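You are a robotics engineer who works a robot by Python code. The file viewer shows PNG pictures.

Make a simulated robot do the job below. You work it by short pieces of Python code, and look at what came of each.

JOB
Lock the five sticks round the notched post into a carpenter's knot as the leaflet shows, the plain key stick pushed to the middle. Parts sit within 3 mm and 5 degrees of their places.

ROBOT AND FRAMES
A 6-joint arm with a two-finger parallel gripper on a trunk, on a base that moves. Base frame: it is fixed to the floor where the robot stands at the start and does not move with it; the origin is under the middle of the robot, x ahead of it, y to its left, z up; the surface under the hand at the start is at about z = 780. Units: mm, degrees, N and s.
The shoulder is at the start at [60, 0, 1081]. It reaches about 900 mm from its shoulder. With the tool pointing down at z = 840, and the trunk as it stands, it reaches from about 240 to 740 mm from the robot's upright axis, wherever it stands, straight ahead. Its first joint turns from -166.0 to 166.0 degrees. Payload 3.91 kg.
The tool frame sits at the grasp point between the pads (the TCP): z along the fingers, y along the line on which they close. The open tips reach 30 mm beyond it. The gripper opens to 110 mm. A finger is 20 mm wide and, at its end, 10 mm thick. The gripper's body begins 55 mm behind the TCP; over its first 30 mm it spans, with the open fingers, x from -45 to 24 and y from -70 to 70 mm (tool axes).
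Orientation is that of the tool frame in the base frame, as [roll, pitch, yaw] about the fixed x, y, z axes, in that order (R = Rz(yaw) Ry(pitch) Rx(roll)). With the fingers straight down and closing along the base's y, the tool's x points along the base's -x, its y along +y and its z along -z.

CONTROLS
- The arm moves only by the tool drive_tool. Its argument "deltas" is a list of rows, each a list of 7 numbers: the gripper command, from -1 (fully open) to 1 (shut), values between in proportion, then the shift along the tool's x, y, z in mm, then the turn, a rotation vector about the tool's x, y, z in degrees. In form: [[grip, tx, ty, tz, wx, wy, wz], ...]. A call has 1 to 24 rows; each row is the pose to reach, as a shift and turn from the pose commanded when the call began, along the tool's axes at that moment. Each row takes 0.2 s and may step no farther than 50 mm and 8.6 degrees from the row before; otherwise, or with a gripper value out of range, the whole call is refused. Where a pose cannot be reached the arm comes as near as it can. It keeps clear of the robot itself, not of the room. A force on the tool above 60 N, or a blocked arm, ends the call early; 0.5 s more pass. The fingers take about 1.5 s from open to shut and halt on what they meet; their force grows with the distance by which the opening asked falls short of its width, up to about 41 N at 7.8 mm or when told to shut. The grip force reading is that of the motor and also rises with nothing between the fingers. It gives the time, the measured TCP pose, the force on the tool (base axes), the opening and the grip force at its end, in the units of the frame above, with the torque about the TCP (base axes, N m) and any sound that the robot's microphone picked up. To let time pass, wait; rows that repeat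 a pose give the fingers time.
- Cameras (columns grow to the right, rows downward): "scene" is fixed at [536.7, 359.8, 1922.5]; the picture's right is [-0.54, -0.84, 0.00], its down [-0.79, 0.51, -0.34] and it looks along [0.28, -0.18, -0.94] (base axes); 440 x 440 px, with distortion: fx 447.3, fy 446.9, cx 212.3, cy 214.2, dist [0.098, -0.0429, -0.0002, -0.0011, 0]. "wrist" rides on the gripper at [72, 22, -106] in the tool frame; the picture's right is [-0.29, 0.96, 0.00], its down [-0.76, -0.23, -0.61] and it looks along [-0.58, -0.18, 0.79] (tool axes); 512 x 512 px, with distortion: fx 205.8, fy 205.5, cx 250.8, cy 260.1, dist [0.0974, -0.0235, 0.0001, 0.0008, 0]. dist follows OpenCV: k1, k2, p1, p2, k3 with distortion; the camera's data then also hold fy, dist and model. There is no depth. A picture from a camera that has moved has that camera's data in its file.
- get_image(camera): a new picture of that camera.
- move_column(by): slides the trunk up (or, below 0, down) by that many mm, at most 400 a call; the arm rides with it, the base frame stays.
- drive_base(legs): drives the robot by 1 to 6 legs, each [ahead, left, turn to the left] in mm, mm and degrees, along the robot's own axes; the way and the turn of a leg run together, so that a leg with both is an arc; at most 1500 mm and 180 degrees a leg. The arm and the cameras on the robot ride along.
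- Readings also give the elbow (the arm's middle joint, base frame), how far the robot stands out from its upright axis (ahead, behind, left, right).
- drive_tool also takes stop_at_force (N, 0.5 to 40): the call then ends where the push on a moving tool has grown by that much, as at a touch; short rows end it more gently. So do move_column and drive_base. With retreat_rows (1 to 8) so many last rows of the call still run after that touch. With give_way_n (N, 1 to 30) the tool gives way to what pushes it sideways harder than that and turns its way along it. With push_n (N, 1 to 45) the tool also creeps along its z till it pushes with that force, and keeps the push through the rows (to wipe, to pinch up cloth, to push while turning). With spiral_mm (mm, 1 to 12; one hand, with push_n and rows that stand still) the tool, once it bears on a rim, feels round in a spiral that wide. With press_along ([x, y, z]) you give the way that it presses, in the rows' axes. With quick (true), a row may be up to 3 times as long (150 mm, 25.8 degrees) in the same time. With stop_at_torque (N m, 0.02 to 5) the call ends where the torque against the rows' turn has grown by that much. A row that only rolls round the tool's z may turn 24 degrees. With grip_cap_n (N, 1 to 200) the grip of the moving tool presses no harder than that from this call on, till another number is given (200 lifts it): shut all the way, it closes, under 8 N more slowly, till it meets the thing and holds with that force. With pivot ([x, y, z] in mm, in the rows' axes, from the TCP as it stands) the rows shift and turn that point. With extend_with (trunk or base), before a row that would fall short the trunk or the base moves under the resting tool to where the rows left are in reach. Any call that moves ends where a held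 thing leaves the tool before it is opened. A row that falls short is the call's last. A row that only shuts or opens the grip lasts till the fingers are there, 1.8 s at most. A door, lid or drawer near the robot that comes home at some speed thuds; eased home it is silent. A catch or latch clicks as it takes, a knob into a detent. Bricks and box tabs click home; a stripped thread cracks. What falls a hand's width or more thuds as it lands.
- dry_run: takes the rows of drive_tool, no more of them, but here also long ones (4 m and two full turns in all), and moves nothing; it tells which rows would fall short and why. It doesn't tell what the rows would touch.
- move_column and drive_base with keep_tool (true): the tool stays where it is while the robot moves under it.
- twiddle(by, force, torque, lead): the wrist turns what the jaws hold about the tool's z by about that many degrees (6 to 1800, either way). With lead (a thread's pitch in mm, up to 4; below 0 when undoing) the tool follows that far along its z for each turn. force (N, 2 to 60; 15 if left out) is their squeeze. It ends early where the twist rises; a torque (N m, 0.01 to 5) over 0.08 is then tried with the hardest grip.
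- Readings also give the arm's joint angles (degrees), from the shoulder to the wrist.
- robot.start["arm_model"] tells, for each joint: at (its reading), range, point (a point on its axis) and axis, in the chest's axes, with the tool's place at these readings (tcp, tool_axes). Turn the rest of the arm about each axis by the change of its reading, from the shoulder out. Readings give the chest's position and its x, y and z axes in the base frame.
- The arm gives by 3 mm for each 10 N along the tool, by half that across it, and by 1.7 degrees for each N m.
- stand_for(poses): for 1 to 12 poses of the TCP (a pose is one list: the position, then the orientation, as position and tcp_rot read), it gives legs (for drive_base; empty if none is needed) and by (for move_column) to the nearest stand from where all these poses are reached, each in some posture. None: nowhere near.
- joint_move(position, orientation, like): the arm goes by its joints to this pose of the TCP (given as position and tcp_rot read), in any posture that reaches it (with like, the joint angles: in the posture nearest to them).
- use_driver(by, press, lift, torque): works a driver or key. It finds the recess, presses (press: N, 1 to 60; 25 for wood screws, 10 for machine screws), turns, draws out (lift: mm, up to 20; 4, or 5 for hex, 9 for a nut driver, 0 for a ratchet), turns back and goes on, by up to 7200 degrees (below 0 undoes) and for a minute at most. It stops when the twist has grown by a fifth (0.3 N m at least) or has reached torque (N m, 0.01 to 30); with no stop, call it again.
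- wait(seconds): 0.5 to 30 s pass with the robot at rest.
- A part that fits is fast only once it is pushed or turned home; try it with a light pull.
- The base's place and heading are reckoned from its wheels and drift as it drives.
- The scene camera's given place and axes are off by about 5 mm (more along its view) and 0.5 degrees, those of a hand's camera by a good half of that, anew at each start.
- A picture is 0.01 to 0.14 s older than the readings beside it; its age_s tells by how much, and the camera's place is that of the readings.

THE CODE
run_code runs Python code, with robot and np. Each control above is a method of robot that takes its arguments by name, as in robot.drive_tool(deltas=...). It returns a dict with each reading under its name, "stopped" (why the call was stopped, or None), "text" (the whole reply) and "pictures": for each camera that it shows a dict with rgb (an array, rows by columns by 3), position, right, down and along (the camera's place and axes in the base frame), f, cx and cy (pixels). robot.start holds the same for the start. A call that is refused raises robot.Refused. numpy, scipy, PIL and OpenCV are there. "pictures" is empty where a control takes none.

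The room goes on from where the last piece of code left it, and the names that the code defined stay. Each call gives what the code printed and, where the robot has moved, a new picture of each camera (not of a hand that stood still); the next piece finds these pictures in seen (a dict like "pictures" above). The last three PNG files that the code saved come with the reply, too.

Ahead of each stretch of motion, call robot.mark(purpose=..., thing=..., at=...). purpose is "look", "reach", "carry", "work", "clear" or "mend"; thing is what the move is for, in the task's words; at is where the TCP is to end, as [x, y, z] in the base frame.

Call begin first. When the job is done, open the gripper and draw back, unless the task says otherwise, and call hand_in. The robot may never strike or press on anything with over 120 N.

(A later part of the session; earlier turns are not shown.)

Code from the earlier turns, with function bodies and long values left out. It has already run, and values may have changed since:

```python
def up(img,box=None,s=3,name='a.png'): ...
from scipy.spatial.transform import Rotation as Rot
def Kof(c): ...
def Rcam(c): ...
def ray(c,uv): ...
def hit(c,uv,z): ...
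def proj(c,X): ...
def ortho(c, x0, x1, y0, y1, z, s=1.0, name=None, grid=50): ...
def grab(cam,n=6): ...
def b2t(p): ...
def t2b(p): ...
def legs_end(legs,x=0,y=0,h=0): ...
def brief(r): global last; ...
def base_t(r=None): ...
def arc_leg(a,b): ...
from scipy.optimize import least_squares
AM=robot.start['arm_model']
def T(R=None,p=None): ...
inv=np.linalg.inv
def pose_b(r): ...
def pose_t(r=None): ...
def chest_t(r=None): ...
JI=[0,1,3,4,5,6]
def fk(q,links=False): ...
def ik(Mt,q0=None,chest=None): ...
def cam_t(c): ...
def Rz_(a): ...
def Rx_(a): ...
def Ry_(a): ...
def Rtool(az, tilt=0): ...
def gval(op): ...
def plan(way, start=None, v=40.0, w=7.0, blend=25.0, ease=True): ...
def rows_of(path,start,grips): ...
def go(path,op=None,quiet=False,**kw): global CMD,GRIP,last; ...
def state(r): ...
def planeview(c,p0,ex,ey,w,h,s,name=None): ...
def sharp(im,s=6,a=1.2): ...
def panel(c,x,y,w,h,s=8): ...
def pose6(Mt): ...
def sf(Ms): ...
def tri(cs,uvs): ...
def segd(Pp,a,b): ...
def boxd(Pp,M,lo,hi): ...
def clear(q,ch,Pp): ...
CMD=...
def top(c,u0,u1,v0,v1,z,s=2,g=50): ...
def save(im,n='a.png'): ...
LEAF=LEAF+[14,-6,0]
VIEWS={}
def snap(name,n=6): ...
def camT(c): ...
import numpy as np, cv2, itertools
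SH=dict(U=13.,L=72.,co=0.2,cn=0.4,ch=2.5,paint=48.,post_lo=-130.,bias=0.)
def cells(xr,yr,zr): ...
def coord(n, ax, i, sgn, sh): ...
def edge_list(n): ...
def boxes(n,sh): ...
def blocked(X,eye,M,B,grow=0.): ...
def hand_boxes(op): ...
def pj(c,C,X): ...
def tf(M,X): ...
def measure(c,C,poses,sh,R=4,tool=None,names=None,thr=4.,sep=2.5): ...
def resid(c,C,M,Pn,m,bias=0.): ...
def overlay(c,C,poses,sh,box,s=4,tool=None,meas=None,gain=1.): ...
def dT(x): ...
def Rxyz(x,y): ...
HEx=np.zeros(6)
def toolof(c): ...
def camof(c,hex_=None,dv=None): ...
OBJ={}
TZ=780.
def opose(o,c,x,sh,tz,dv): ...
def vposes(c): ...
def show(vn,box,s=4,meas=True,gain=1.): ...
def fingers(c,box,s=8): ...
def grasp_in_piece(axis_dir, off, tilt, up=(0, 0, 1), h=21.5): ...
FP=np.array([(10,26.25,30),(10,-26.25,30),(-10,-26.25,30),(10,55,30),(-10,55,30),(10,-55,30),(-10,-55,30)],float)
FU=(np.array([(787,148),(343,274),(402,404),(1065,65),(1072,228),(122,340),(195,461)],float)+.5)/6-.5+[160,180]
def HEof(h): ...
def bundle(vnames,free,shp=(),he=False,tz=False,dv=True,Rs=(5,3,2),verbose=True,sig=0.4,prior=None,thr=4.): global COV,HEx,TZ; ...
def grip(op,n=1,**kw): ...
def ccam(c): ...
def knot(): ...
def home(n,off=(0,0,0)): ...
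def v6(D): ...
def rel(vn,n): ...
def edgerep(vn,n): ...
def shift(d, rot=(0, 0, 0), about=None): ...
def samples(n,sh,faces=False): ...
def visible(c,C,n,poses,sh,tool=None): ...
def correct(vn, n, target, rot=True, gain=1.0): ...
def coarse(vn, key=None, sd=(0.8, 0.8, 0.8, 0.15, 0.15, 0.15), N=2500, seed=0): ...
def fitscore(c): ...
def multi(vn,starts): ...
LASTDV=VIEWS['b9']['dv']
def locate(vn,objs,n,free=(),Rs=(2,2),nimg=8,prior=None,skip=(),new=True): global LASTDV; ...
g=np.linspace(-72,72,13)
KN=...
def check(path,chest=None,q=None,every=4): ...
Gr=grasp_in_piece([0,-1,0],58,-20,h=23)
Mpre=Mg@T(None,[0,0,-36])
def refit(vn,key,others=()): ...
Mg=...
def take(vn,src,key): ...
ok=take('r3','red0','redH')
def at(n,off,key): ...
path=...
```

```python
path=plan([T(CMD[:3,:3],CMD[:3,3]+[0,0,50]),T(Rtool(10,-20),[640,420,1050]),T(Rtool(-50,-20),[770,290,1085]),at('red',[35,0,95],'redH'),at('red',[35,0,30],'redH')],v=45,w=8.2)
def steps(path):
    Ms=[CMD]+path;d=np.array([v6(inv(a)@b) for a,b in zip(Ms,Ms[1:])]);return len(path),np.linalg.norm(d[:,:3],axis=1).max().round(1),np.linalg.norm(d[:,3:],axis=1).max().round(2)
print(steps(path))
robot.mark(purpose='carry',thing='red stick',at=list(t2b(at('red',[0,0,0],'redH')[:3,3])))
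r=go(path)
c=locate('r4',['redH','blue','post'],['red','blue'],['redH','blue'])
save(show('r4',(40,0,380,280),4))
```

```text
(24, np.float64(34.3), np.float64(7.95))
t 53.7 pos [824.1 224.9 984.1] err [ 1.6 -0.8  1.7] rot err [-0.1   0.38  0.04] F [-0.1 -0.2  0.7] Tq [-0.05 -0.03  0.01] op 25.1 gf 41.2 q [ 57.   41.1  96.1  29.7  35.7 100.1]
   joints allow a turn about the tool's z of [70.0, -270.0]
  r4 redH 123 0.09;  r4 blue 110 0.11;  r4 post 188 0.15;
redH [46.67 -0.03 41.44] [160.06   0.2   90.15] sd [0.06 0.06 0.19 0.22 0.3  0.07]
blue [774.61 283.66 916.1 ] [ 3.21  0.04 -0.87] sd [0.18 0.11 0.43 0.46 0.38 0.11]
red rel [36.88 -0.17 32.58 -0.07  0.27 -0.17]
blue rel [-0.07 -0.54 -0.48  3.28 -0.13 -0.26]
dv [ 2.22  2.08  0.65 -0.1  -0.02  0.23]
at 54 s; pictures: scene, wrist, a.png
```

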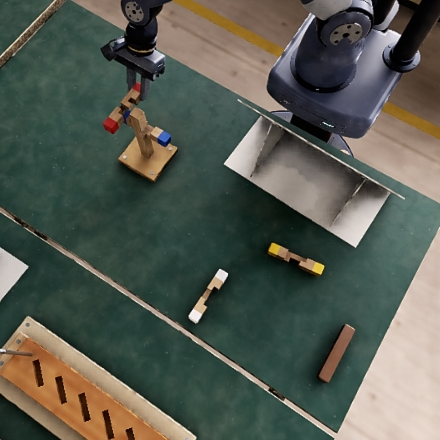

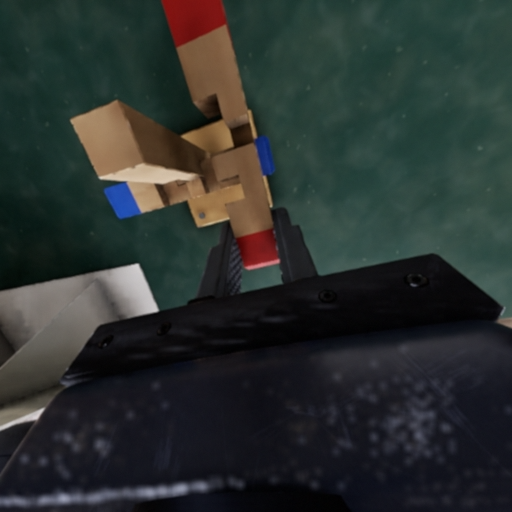

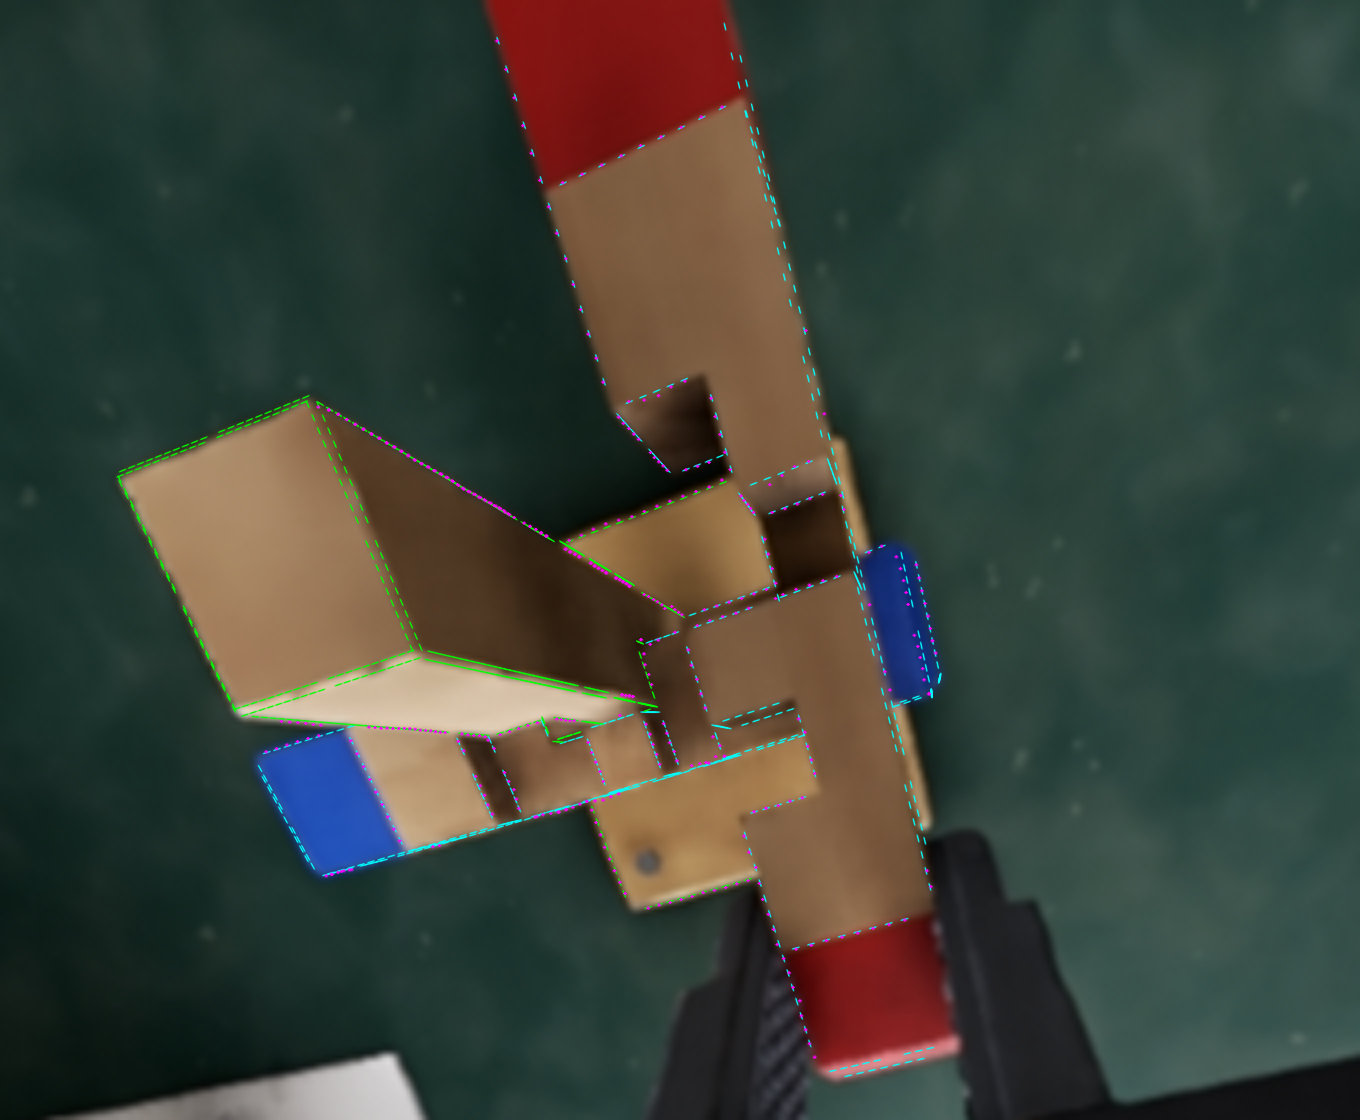

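```python
import types
def bundle(vnames,free,shp=(),he=False,tz=False,dv=True,Rs=(5,3,2),verbose=True,sig=0.4,prior=None,thr=4.):
    global HEx,TZ,COV
    vs=[VIEWS[v] for v in vnames]
    for it,R in enumerate(Rs):
        for c in vs:
            c.setdefault('dv',np.zeros(6))
            c['meas']=measure(c,camof(c),vposes(c),SH,R,toolof(c)@dT(c['dv']),[OBJ[k]['kind'] for k in c['objs'] if k not in c.get('skip',())],thr=thr)
        x0=np.r_[np.zeros(6*len(free)),[SH[k] for k in shp],HEx if he else [],[TZ] if tz else [],np.concatenate([c['dv'] for c in vs]) if dv else []]
        cache={}
        def un(x):
            i=6*len(free);xo={k:x[6*j:6*j+6] for j,k in enumerate(free)}
            sh=dict(SH);sh.update(zip(shp,x[i:i+len(shp)]));i+=len(shp)
            h=x[i:i+6] if he else HEx;i+=6*he
            z=x[i] if tz else TZ;i+=tz
            return xo,sh,h,z,(x[i:].reshape(-1,6) if dv else np.array([c['dv'] for c in vs]))
        def f(x,rep=False):
            xo,sh,h,z,d=un(x);out=[];key=tuple(sh.values())
            for vn,c,dd in zip(vnames,vs,d):
                C=camof(c,h,dd)
                for k in c['objs']:
                    o=OBJ[k];n=o['kind']
                    if n not in c['meas']: continue
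                    if (n,key) not in cache: cache[n,key]=samples(n,sh)[0]
                    m=c['meas'][n];e=resid(c,C,opose(o,c,xo.get(k,np.zeros(6)),sh,z,dd),cache[n,key],m,sh['bias'])
                    if rep: m['res']=e
                    if rep and verbose and len(e): print(' ',vn,k,len(e),'%.2f'%np.median(np.abs(e)),end=';')
                    s0=0.12*R
                    out.append(m['w']*np.sign(e)*s0*np.sqrt(np.log1p((e/s0)**2))/sig)
                if dv: out.append((dd-c.get('dv0',0))/np.array(c.get('dvs',[.3,.3,.3,.07,.07,.07])))
            for k in free:
                out.append(xo[k]/50)
                if prior and k in prior:
                    Mp,sg=prior[k];out.append(v6(inv(Mp)@OBJ[k]['M']@dT(xo[k]))/np.array(sg))
            out.append((x[6*len(free):6*len(free)+len(shp)]-x0[6*len(free):6*len(free)+len(shp)])/5)
            if he:
                out.append(h/np.array([2.5,2.5,2.5,.3,.3,.3]));out.append((pj(vs[0],HEof(h),FP)-FU).ravel()/0.8)
            return np.concatenate(out)
        s=least_squares(f,x0,method='lm',max_nfev=25*len(x0),xtol=1e-6,ftol=1e-6)
        if it==len(Rs)-1: f(s.x,True)
        xo,sh,h,z,d=un(s.x);SH.update(sh);HEx=np.array(h);TZ=z
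        for c,dd in zip(vs,d): c['dv']=dd.copy()
        for k in free:
            o=OBJ[k];o['M']=opose(o,None,xo[k],SH,TZ,None) if o['mode']=='table' else o['M']@dT(xo[k])
    COV=np.linalg.pinv(s.jac.T@s.jac);sd=np.sqrt(np.diag(COV))
    if verbose:
        print()
        for j,k in enumerate(free): print(k,OBJ[k]['M'][:3,3],Rot.from_matrix(OBJ[k]['M'][:3,:3]).as_euler('xyz',degrees=True),'sd',sd[6*j:6*j+6][[0,1,5] if OBJ[k]['mode']=='table' else slice(None)])
        i=6*len(free)
        if shp or he or tz: print({k:round(float(SH[k]),2) for k in shp},'HE',HEx,'TZ',round(TZ,2),'sd',sd[i:i+len(shp)+6*he+tz],'cost',round(s.cost,1))
def locate(vn,objs,n,free=(),Rs=(2,2),nimg=8,prior=None,skip=(),new=True,dvs=(.6,.6,.6,.12,.12,.12)):
    global LASTDV
    c=snap(vn,nimg) if new else VIEWS[vn]
    c['objs']=list(objs);c['skip']=skip;c['dv']=np.zeros(6);c['dv0']=LASTDV.copy();c['dvs']=dvs
    multi(vn,[coarse(vn,sd=(1.3,1.3,1.3,.15,.15,.15)),LASTDV]+[LASTDV+np.r_[a,b,0,0,0,0] for a,b in((.6,0),(-.6,0),(0,.6),(0,-.6))])
    bundle([vn],list(free),Rs=Rs,prior=prior)
    for k in ([n] if isinstance(n,str) else n): print(k,'rel',v6(rel(vn,k)))
    print('dv',c['dv'],'sd',np.sqrt(np.diag(COV))[-6:]);LASTDV=c['dv'].copy();return c
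c=locate('r4',['redH','blue','post'],['red','blue'],['redH','blue'],new=False,dvs=(2,2,2,.3,.3,.3))
r=go(plan([correct('r4','red',[15.5,0,22])],v=10))
c=locate('r5',['redH','blue','post'],['red','blue'],['redH','blue'])
save(show('r5',(40,0,380,280),4))
```

```text
r4 redH 114 0.10;  r4 blue 101 0.10;  r4 post 187 0.14;
redH [46.67 -0.04 41.46] [160.09   0.17  90.17] sd [0.06 0.06 0.19 0.23 0.3  0.08]
blue [774.85 283.55 916.99] [ 3.25 -0.11 -1.  ] sd [0.2  0.12 0.66 0.47 0.39 0.23]
red rel [37.   -0.33 33.51 -0.1   0.21 -0.3 ]
blue rel [ 0.16 -0.64  0.42  3.32 -0.28 -0.39]
dv [ 2.43  2.04 -0.35 -0.23 -0.09  0.31] sd [0.25 0.25 0.63 0.13 0.05 0.19]
t 54.8 pos [801.4 226.5 973.1] err [0.1 0.3 2.4] rot err [-0.    0.21 -0.29] F [-0.2  0.8 -0.4] Tq [-0.04  0.02  0.01] op 25.1 gf 41.7 q [ 55.2  40.8 100.2  32.8  31.4  97.9]
   joints allow a turn about the tool's z of [70.0, -270.0]
  r5 redH 109 0.10;  r5 blue 121 0.14;  r5 post 166 0.14;
redH [46.66 -0.07 41.46] [160.07   0.1   90.21] sd [0.07 0.07 0.2  0.24 0.35 0.08]
blue [774.6  283.93 916.47] [ 4.37  0.13 -0.82] sd [0.09 0.09 0.31 0.42 0.32 0.11]
red rel [14.57 -0.23 20.82  0.07 -0.03 -0.17]
blue rel [-0.08 -0.27 -0.1   4.44 -0.04 -0.22]
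dv [ 0.87  0.01 -0.22 -0.06 -0.13  0.14] sd [0.06 0.13 0.22 0.06 0.04 0.09]
at 55 s; pictures: scene, wrist, a.png
```

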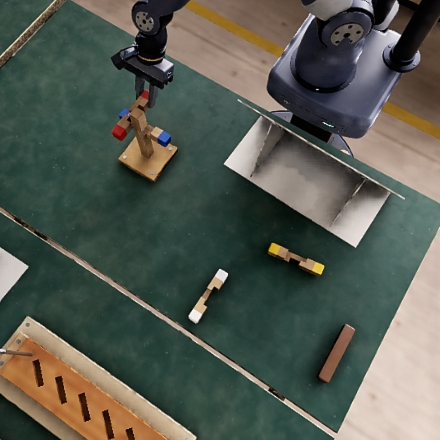

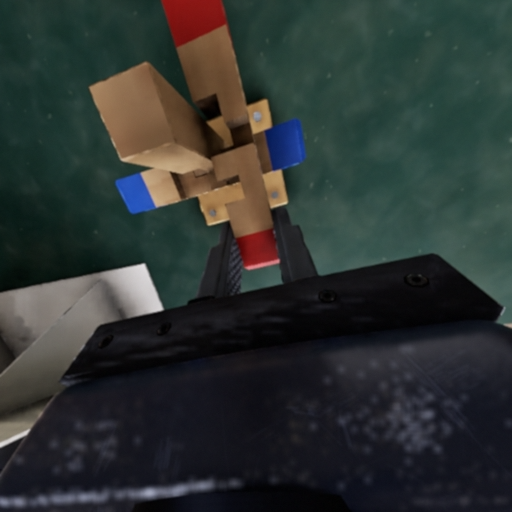

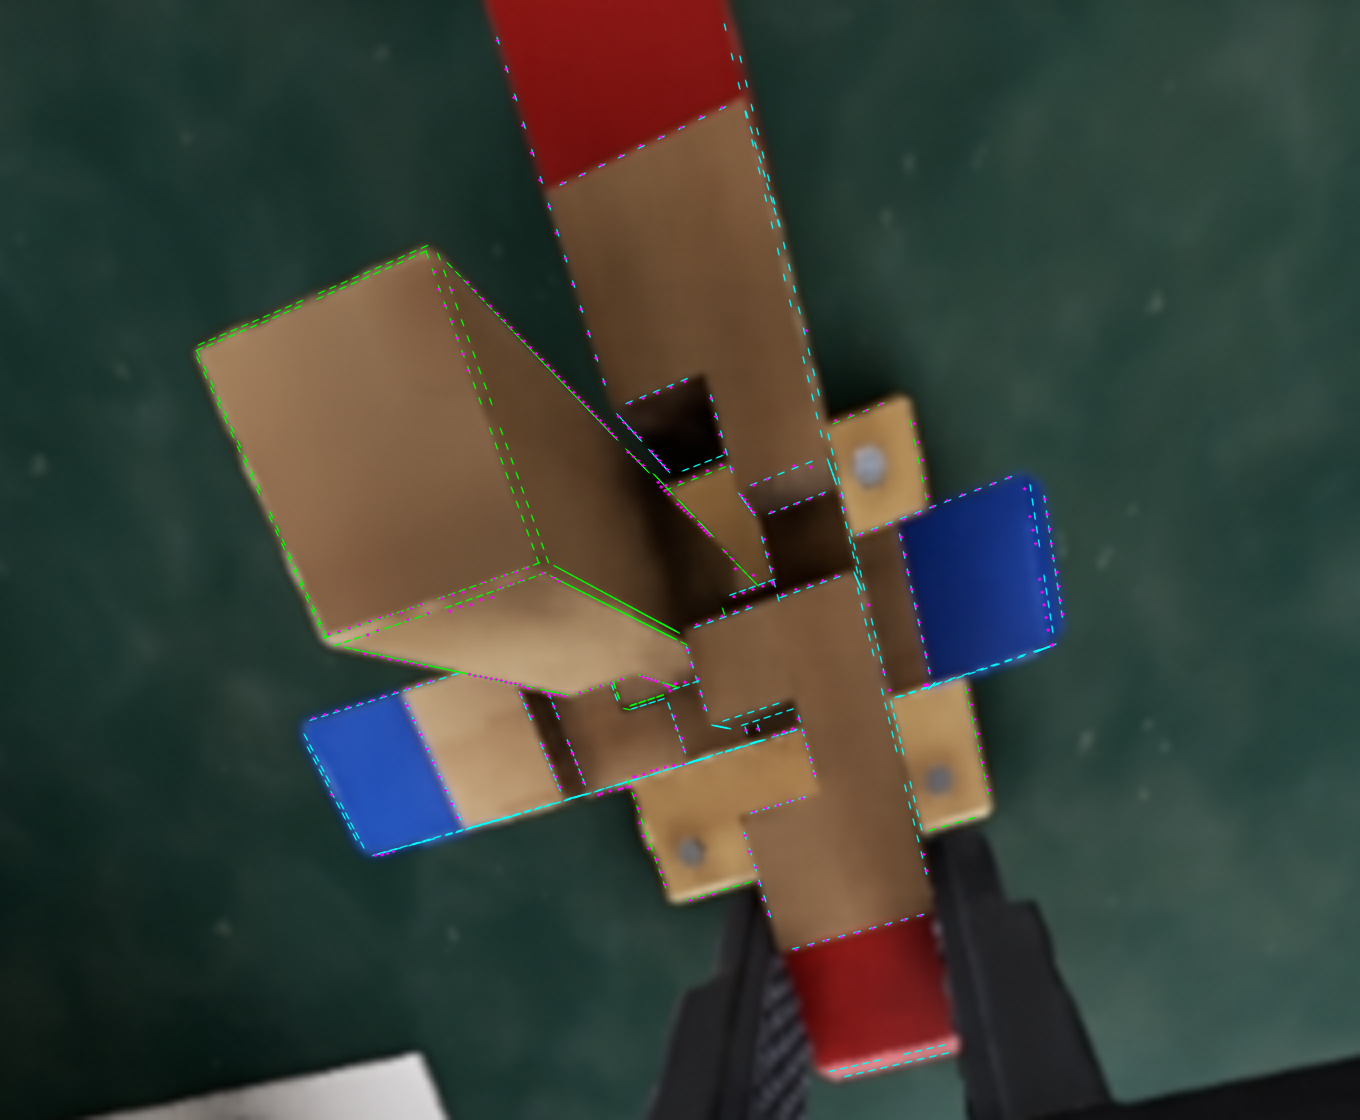

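```python
robot.mark(purpose='work',thing='red stick',at=list(t2b(at('red',[0,0,0],'redH')[:3,3])))
r=go(plan([correct('r5','red',[13.5,0.05,20.5],rot=False),correct('r5','red',[0,0.05,17.5],rot=False)],v=2.5,blend=0,ease=False),stop_at_force=3.5)
c=locate('r6',['redH','blue','post'],['red','blue'],['blue'])
save(show('r6',(90,0,380,280),4))
```

```text
t 56.4 pos [786.6 228.4 968. ] err [-0.1  1.9  0.7] rot err [-0.    0.21 -0.29] F [ 0.2 -0.3 -0.5] Tq [-0.02  0.01  0.  ] op 25.1 gf 40.5 q [ 54.   40.3 102.4  34.3  29.6  97.3]
   joints allow a turn about the tool's z of [70.0, -270.0]
  r6 redH 78 0.16;  r6 blue 228 0.22;  r6 post 140 0.13;
blue [774.48 284.01 916.5 ] [ 4.68  0.5  -0.57] sd [0.08 0.08 0.29 0.21 0.33 0.09]
red rel [ 0.58  0.28 17.65  0.11  0.07 -0.07]
blue rel [-0.21 -0.18 -0.08  4.75  0.35  0.02]
dv [ 1.51  1.29 -0.47  0.03 -0.15  0.12] sd [0.04 0.12 0.23 0.05 0.05 0.08]
at 56 s; pictures: scene, wrist, a.png
```

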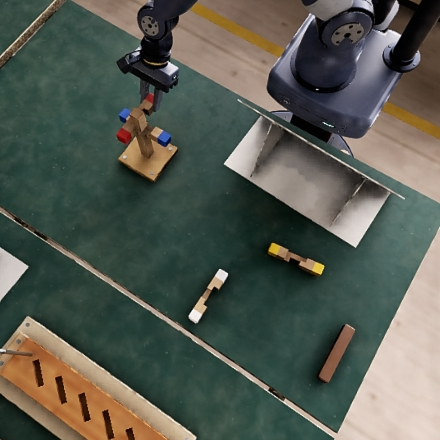

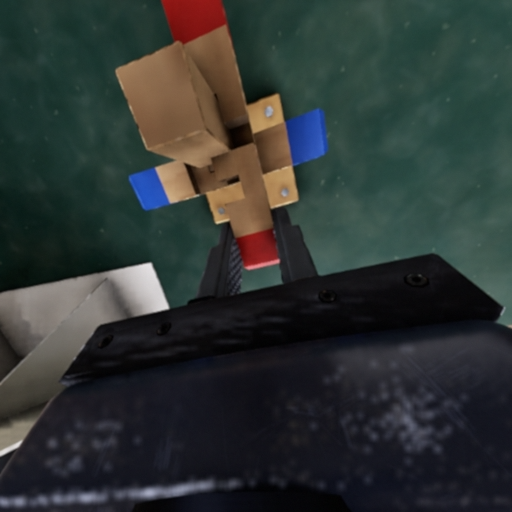

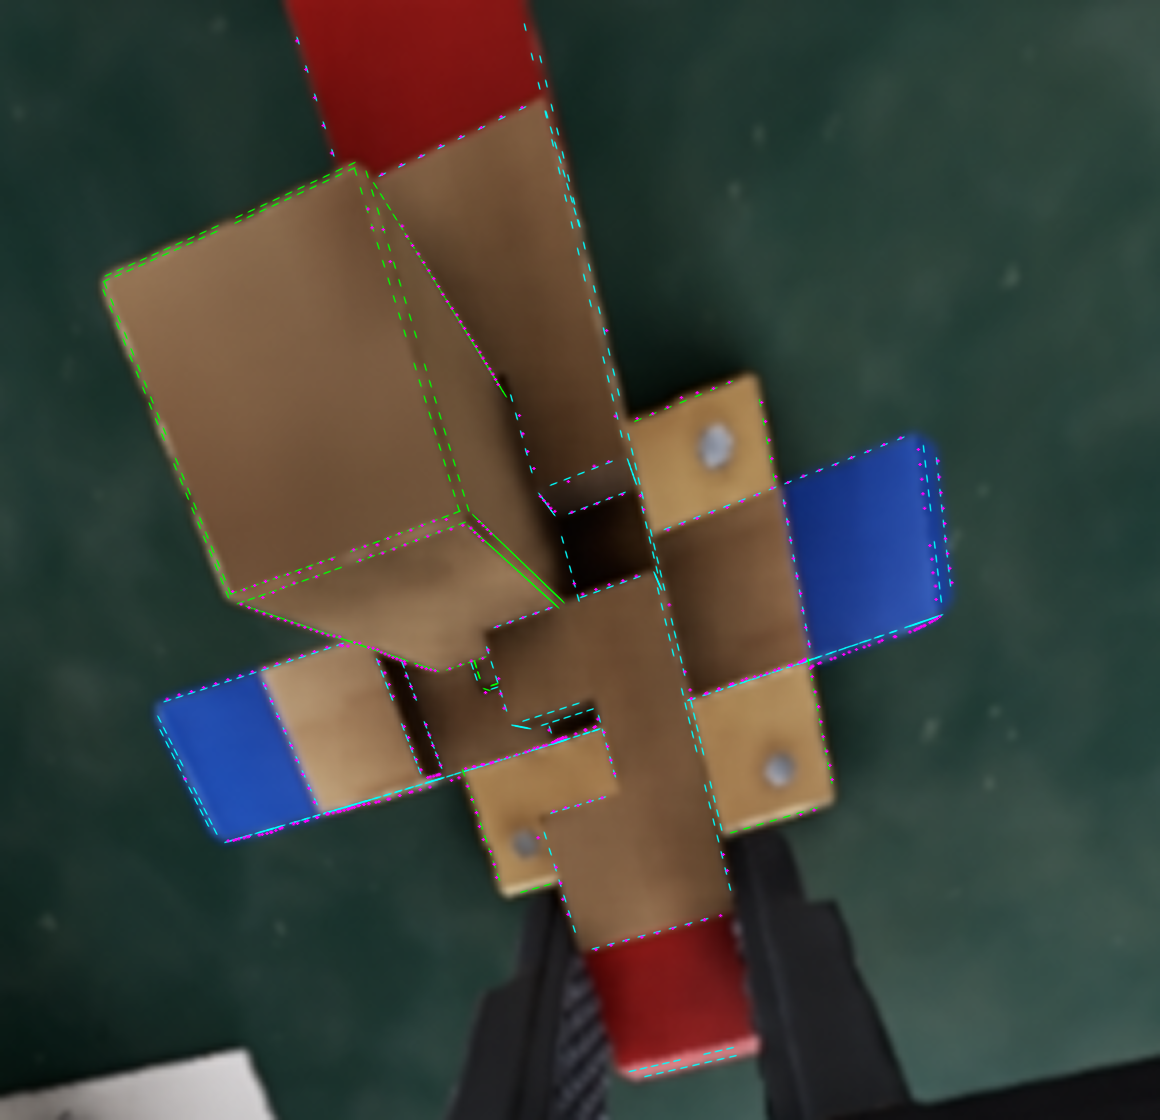

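```python
r=go(plan([correct('r6','red',[-0.25,0.1,15],rot=False)],v=2,blend=0,ease=False),stop_at_force=3.5)
c=locate('r7',['redH','blue','post'],['red','blue'],['blue','redH'],prior={'redH':(OBJ['redH']['M'].copy(),[.1,.1,.1,.2,.2,.2])})
save(show('r7',(170,90,310,230),8,gain=1.5))
```

```text
t 57.2 pos [785.7 226.8 966. ] err [-0.1  0.4  1.3] rot err [-0.    0.21 -0.29] F [-0.4 -0.1  0.3] Tq [-0.01 -0.    0.02] op 25.1 gf 40.6 q [ 54.   40.6 102.6  34.8  29.1  96.7]
   joints allow a turn about the tool's z of [70.0, -270.0]
  r7 redH 76 0.10;  r7 blue 95 0.10;  r7 post 149 0.13;
blue [774.5  283.87 916.53] [ 4.21  0.01 -0.72] sd [0.08 0.27 0.27 1.36 0.3  0.12]
redH [46.69 -0.1  41.46] [160.02   0.11  90.16] sd [0.05 0.04 0.08 0.14 0.18 0.08]
red rel [-0.25 -0.02 14.8   0.05  0.06  0.01]
blue rel [-0.19 -0.33 -0.04  4.28 -0.15 -0.11]
dv [ 1.15  2.23 -0.06  0.   -0.08  0.09] sd [0.04 0.14 0.22 0.05 0.05 0.09]
at 57 s; pictures: scene, wrist, a.png
```

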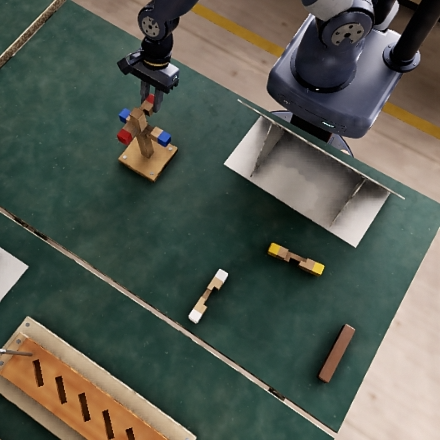

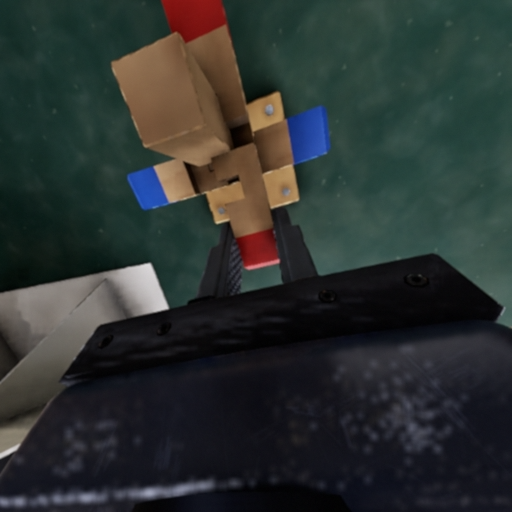

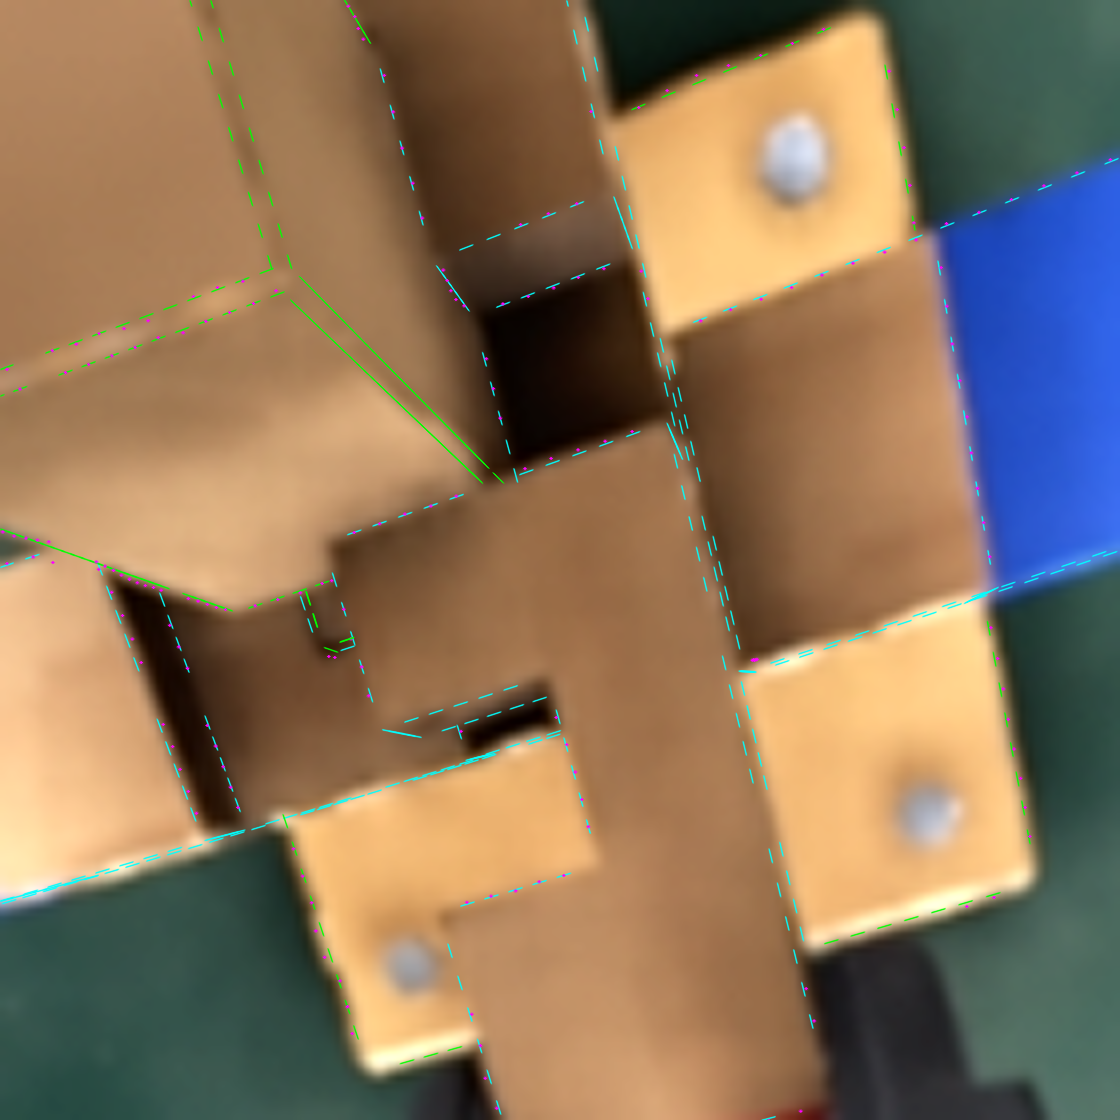

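```python
r=go(plan([shift([0,0,-14])],v=2,blend=0,ease=False),stop_at_force=2.5)
HP=lambda k:{k:(OBJ[k]['M'].copy(),[.15,.15,.2,.3,.3,.3])}
c=locate('r8',['redH','blue','post'],['red','blue'],['blue','redH'],prior=HP('redH'))
save(show('r8',(60,0,380,280),4,gain=1.2))
```

```text
STOPPED stopped in row 8: the force on the tool changed by as much as was asked; the commanded pose now lies on the row's line, as far along as the tool got
t 59.6 pos [785.2 225.2 952.9] err [0. 0. 0.] rot err [0. 0. 0.] F [ 1.7 -0.6 -1.9] Tq [-0.11 -0.03 -0.14] op 25.1 gf 40.8 q [ 53.9  42.5 102.7  36.6  27.6  94.5]
   joints allow a turn about the tool's z of [80.0, -260.0]
   stopped in row 8 the force on the tool changed by as much as was asked; the commanded pose now lies on the row's line, as far along as the tool got
  r8 redH 60 0.11;  r8 blue 96 0.10;  r8 post 204 0.10;
blue [774.49 283.88 916.24] [ 3.71  0.1  -0.55] sd [0.07 0.22 0.2  1.16 0.26 0.09]
redH [46.7  -0.02 41.44] [159.97   0.16  90.23] sd [0.08 0.05 0.13 0.18 0.26 0.15]
red rel [-0.41 -0.18  1.22 -0.17 -0.03  0.22]
blue rel [-0.19 -0.32 -0.34  3.78 -0.06  0.05]
dv [ 1.22  0.53 -1.07  0.17 -0.13  0.07] sd [0.03 0.09 0.15 0.04 0.04 0.06]
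at 60 s; pictures: scene, wrist, a.png
```

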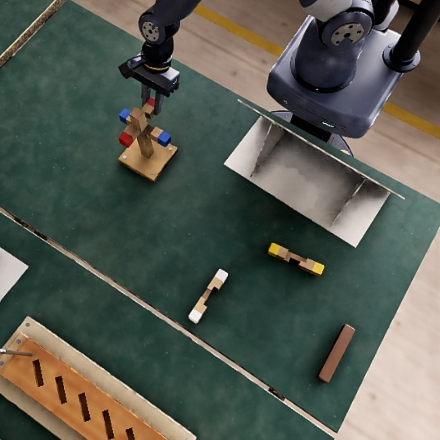

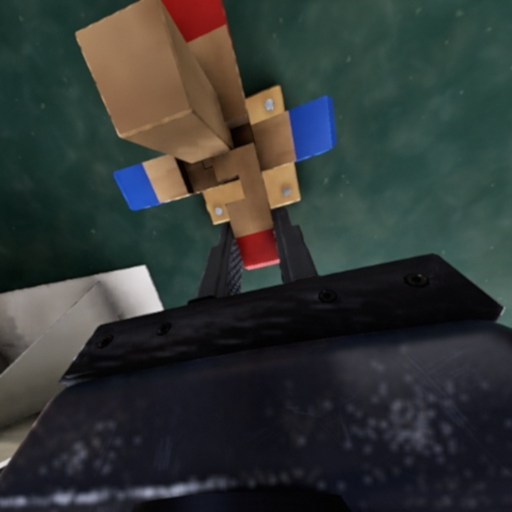

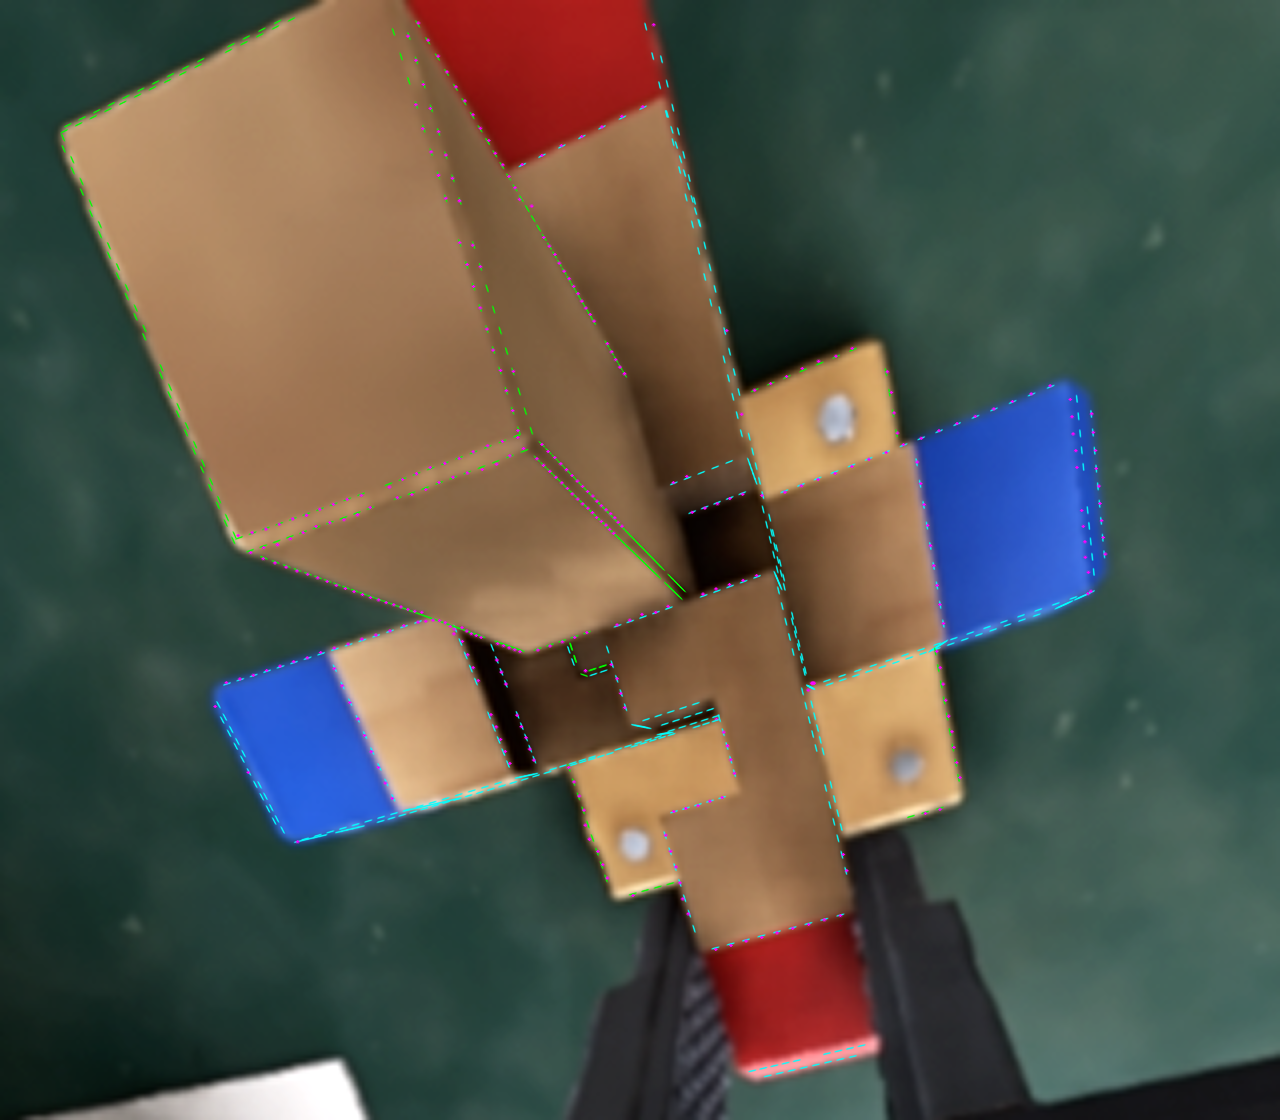

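```python
M=shift([0.5,0,-2.2])
r=go(plan([M],v=0.8,blend=0,ease=False)+[M,M],stop_at_force=5.5)
c=locate('r9',['redH','blue','post'],['red','blue'],['blue','redH'],prior=HP('redH'))
save(show('r9',(60,0,380,280),3,gain=1.2))
```

```text
t 60.7 pos [785.8 226.3 950.7] err [0.1 1.1 0. ] rot err [ 0.3 -0.   0.1] F [0.3 0.3 0.1] Tq [ 0.02 -0.01 -0.01] op 25.1 gf 40.9 q [ 54.   42.8 102.5  37.   27.7  93.8]
   mean force [0.09, 0.08, -0.54]
   joints allow a turn about the tool's z of [80.0, -260.0]
  r9 redH 72 0.14;  r9 blue 97 0.09;  r9 post 208 0.11;
blue [774.53 283.73 916.54] [ 3.36  0.08 -0.6 ] sd [0.07 0.21 0.2  1.13 0.25 0.09]
redH [46.7  -0.06 41.42] [159.95   0.18  90.16] sd [0.07 0.05 0.13 0.18 0.25 0.13]
red rel [-0.29  0.07  0.31 -0.08  0.01  0.52]
blue rel [-0.15 -0.47 -0.03  3.43 -0.08  0.01]
dv [ 1.   -0.03  1.26  0.15 -0.05  0.02] sd [0.03 0.08 0.15 0.04 0.04 0.06]
at 61 s; pictures: scene, wrist, a.png
```

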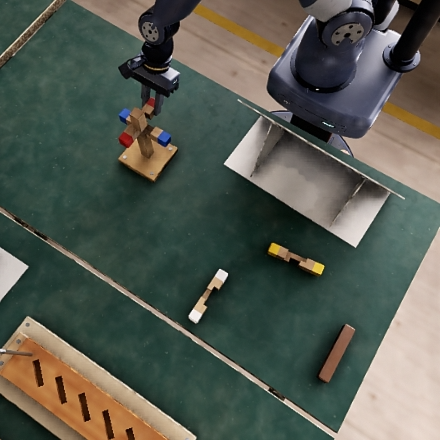

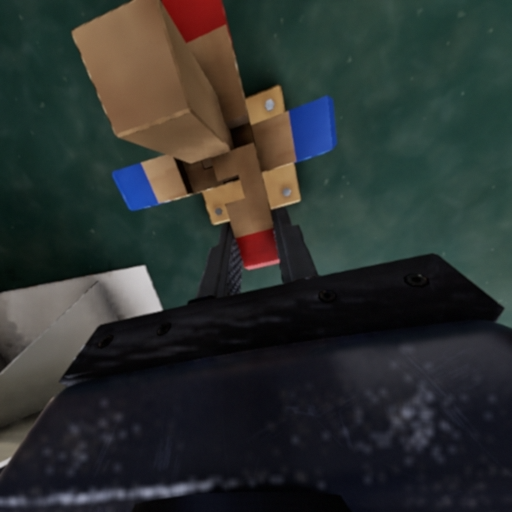

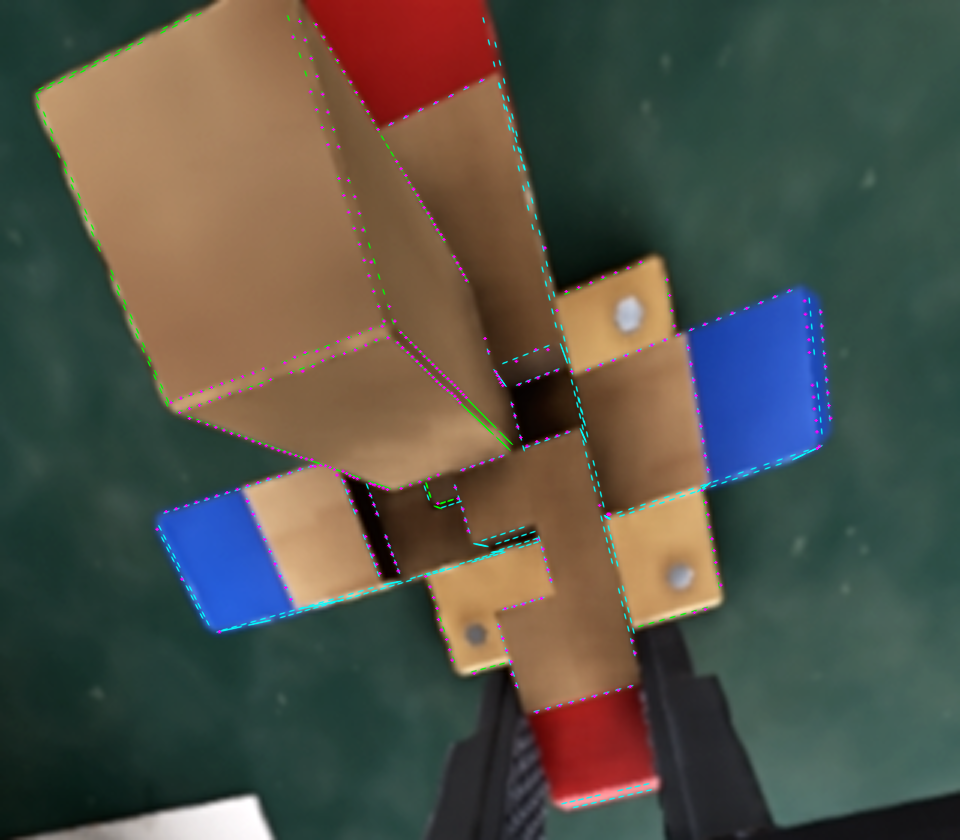

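```python
r=go([shift([0,0,-0.8])],quiet=True)
robot.mark(purpose='clear',thing='red stick',at=list(t2b([800,215,1030])))
r=go([CMD.copy()],op=30,quiet=True);r=go([CMD.copy()],op=50)
r=go(plan([CMD@T(None,[0,0,-40]),T(Rtool(-85,-20),[795,215,1030])],v=30,blend=12))
OBJ['red']=dict(kind='red',mode='free',M=home('red',[0,0,-0.6]))
c=locate('r10',['red','blue','post'],['red','blue'],['blue','red'],Rs=(4,3,2))
save(show('r10',(130,0,350,250),5,gain=1.2))
```

```text
t 62.7 pos [786.  225.9 951.5] err [0.2 0.7 1.6] rot err [ 0.3 -0.   0. ] F [-0.2 -0.4  0.7] Tq [0.   0.   0.01] op 49.7 gf 0.0 q [ 54.   42.8 102.5  37.1  27.5  93.8]
   mean force [0.15, -0.09, 0.06]
   joints allow a turn about the tool's z of [80.0, -260.0]
t 64.1 pos [ 794.6  215.2 1029.6] err [-0.4  0.2 -0.4] rot err [ 0.  -0.  -0.2] F [-0.2 -0.1  0.3] Tq [ 0.03  0.03 -0.03] op 49.7 gf 0.1 q [ 56.6  32.6 100.2  27.5  40.7  98.5]
   joints allow a turn about the tool's z of [70.0, -270.0]
  r10 red 85 0.10;  r10 blue 75 0.10;  r10 post 119 0.08;
blue [774.48 284.71 915.81] [ 1.55  0.64 -0.56] sd [0.2  0.31 0.75 2.1  1.05 0.24]
red [786.88 284.04 928.36] [ 0.56  2.23 -0.26] sd [0.19 0.17 0.64 0.52 1.   0.15]
red rel [-0.84 -0.04 -1.18  0.62  2.07  0.33]
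blue rel [-0.22  0.52 -0.77  1.62  0.48  0.03]
dv [ 1.15 -0.63  0.89  0.1  -0.05 -0.07] sd [0.2  0.2  0.41 0.06 0.05 0.09]
at 64 s; pictures: scene, wrist, a.png
```

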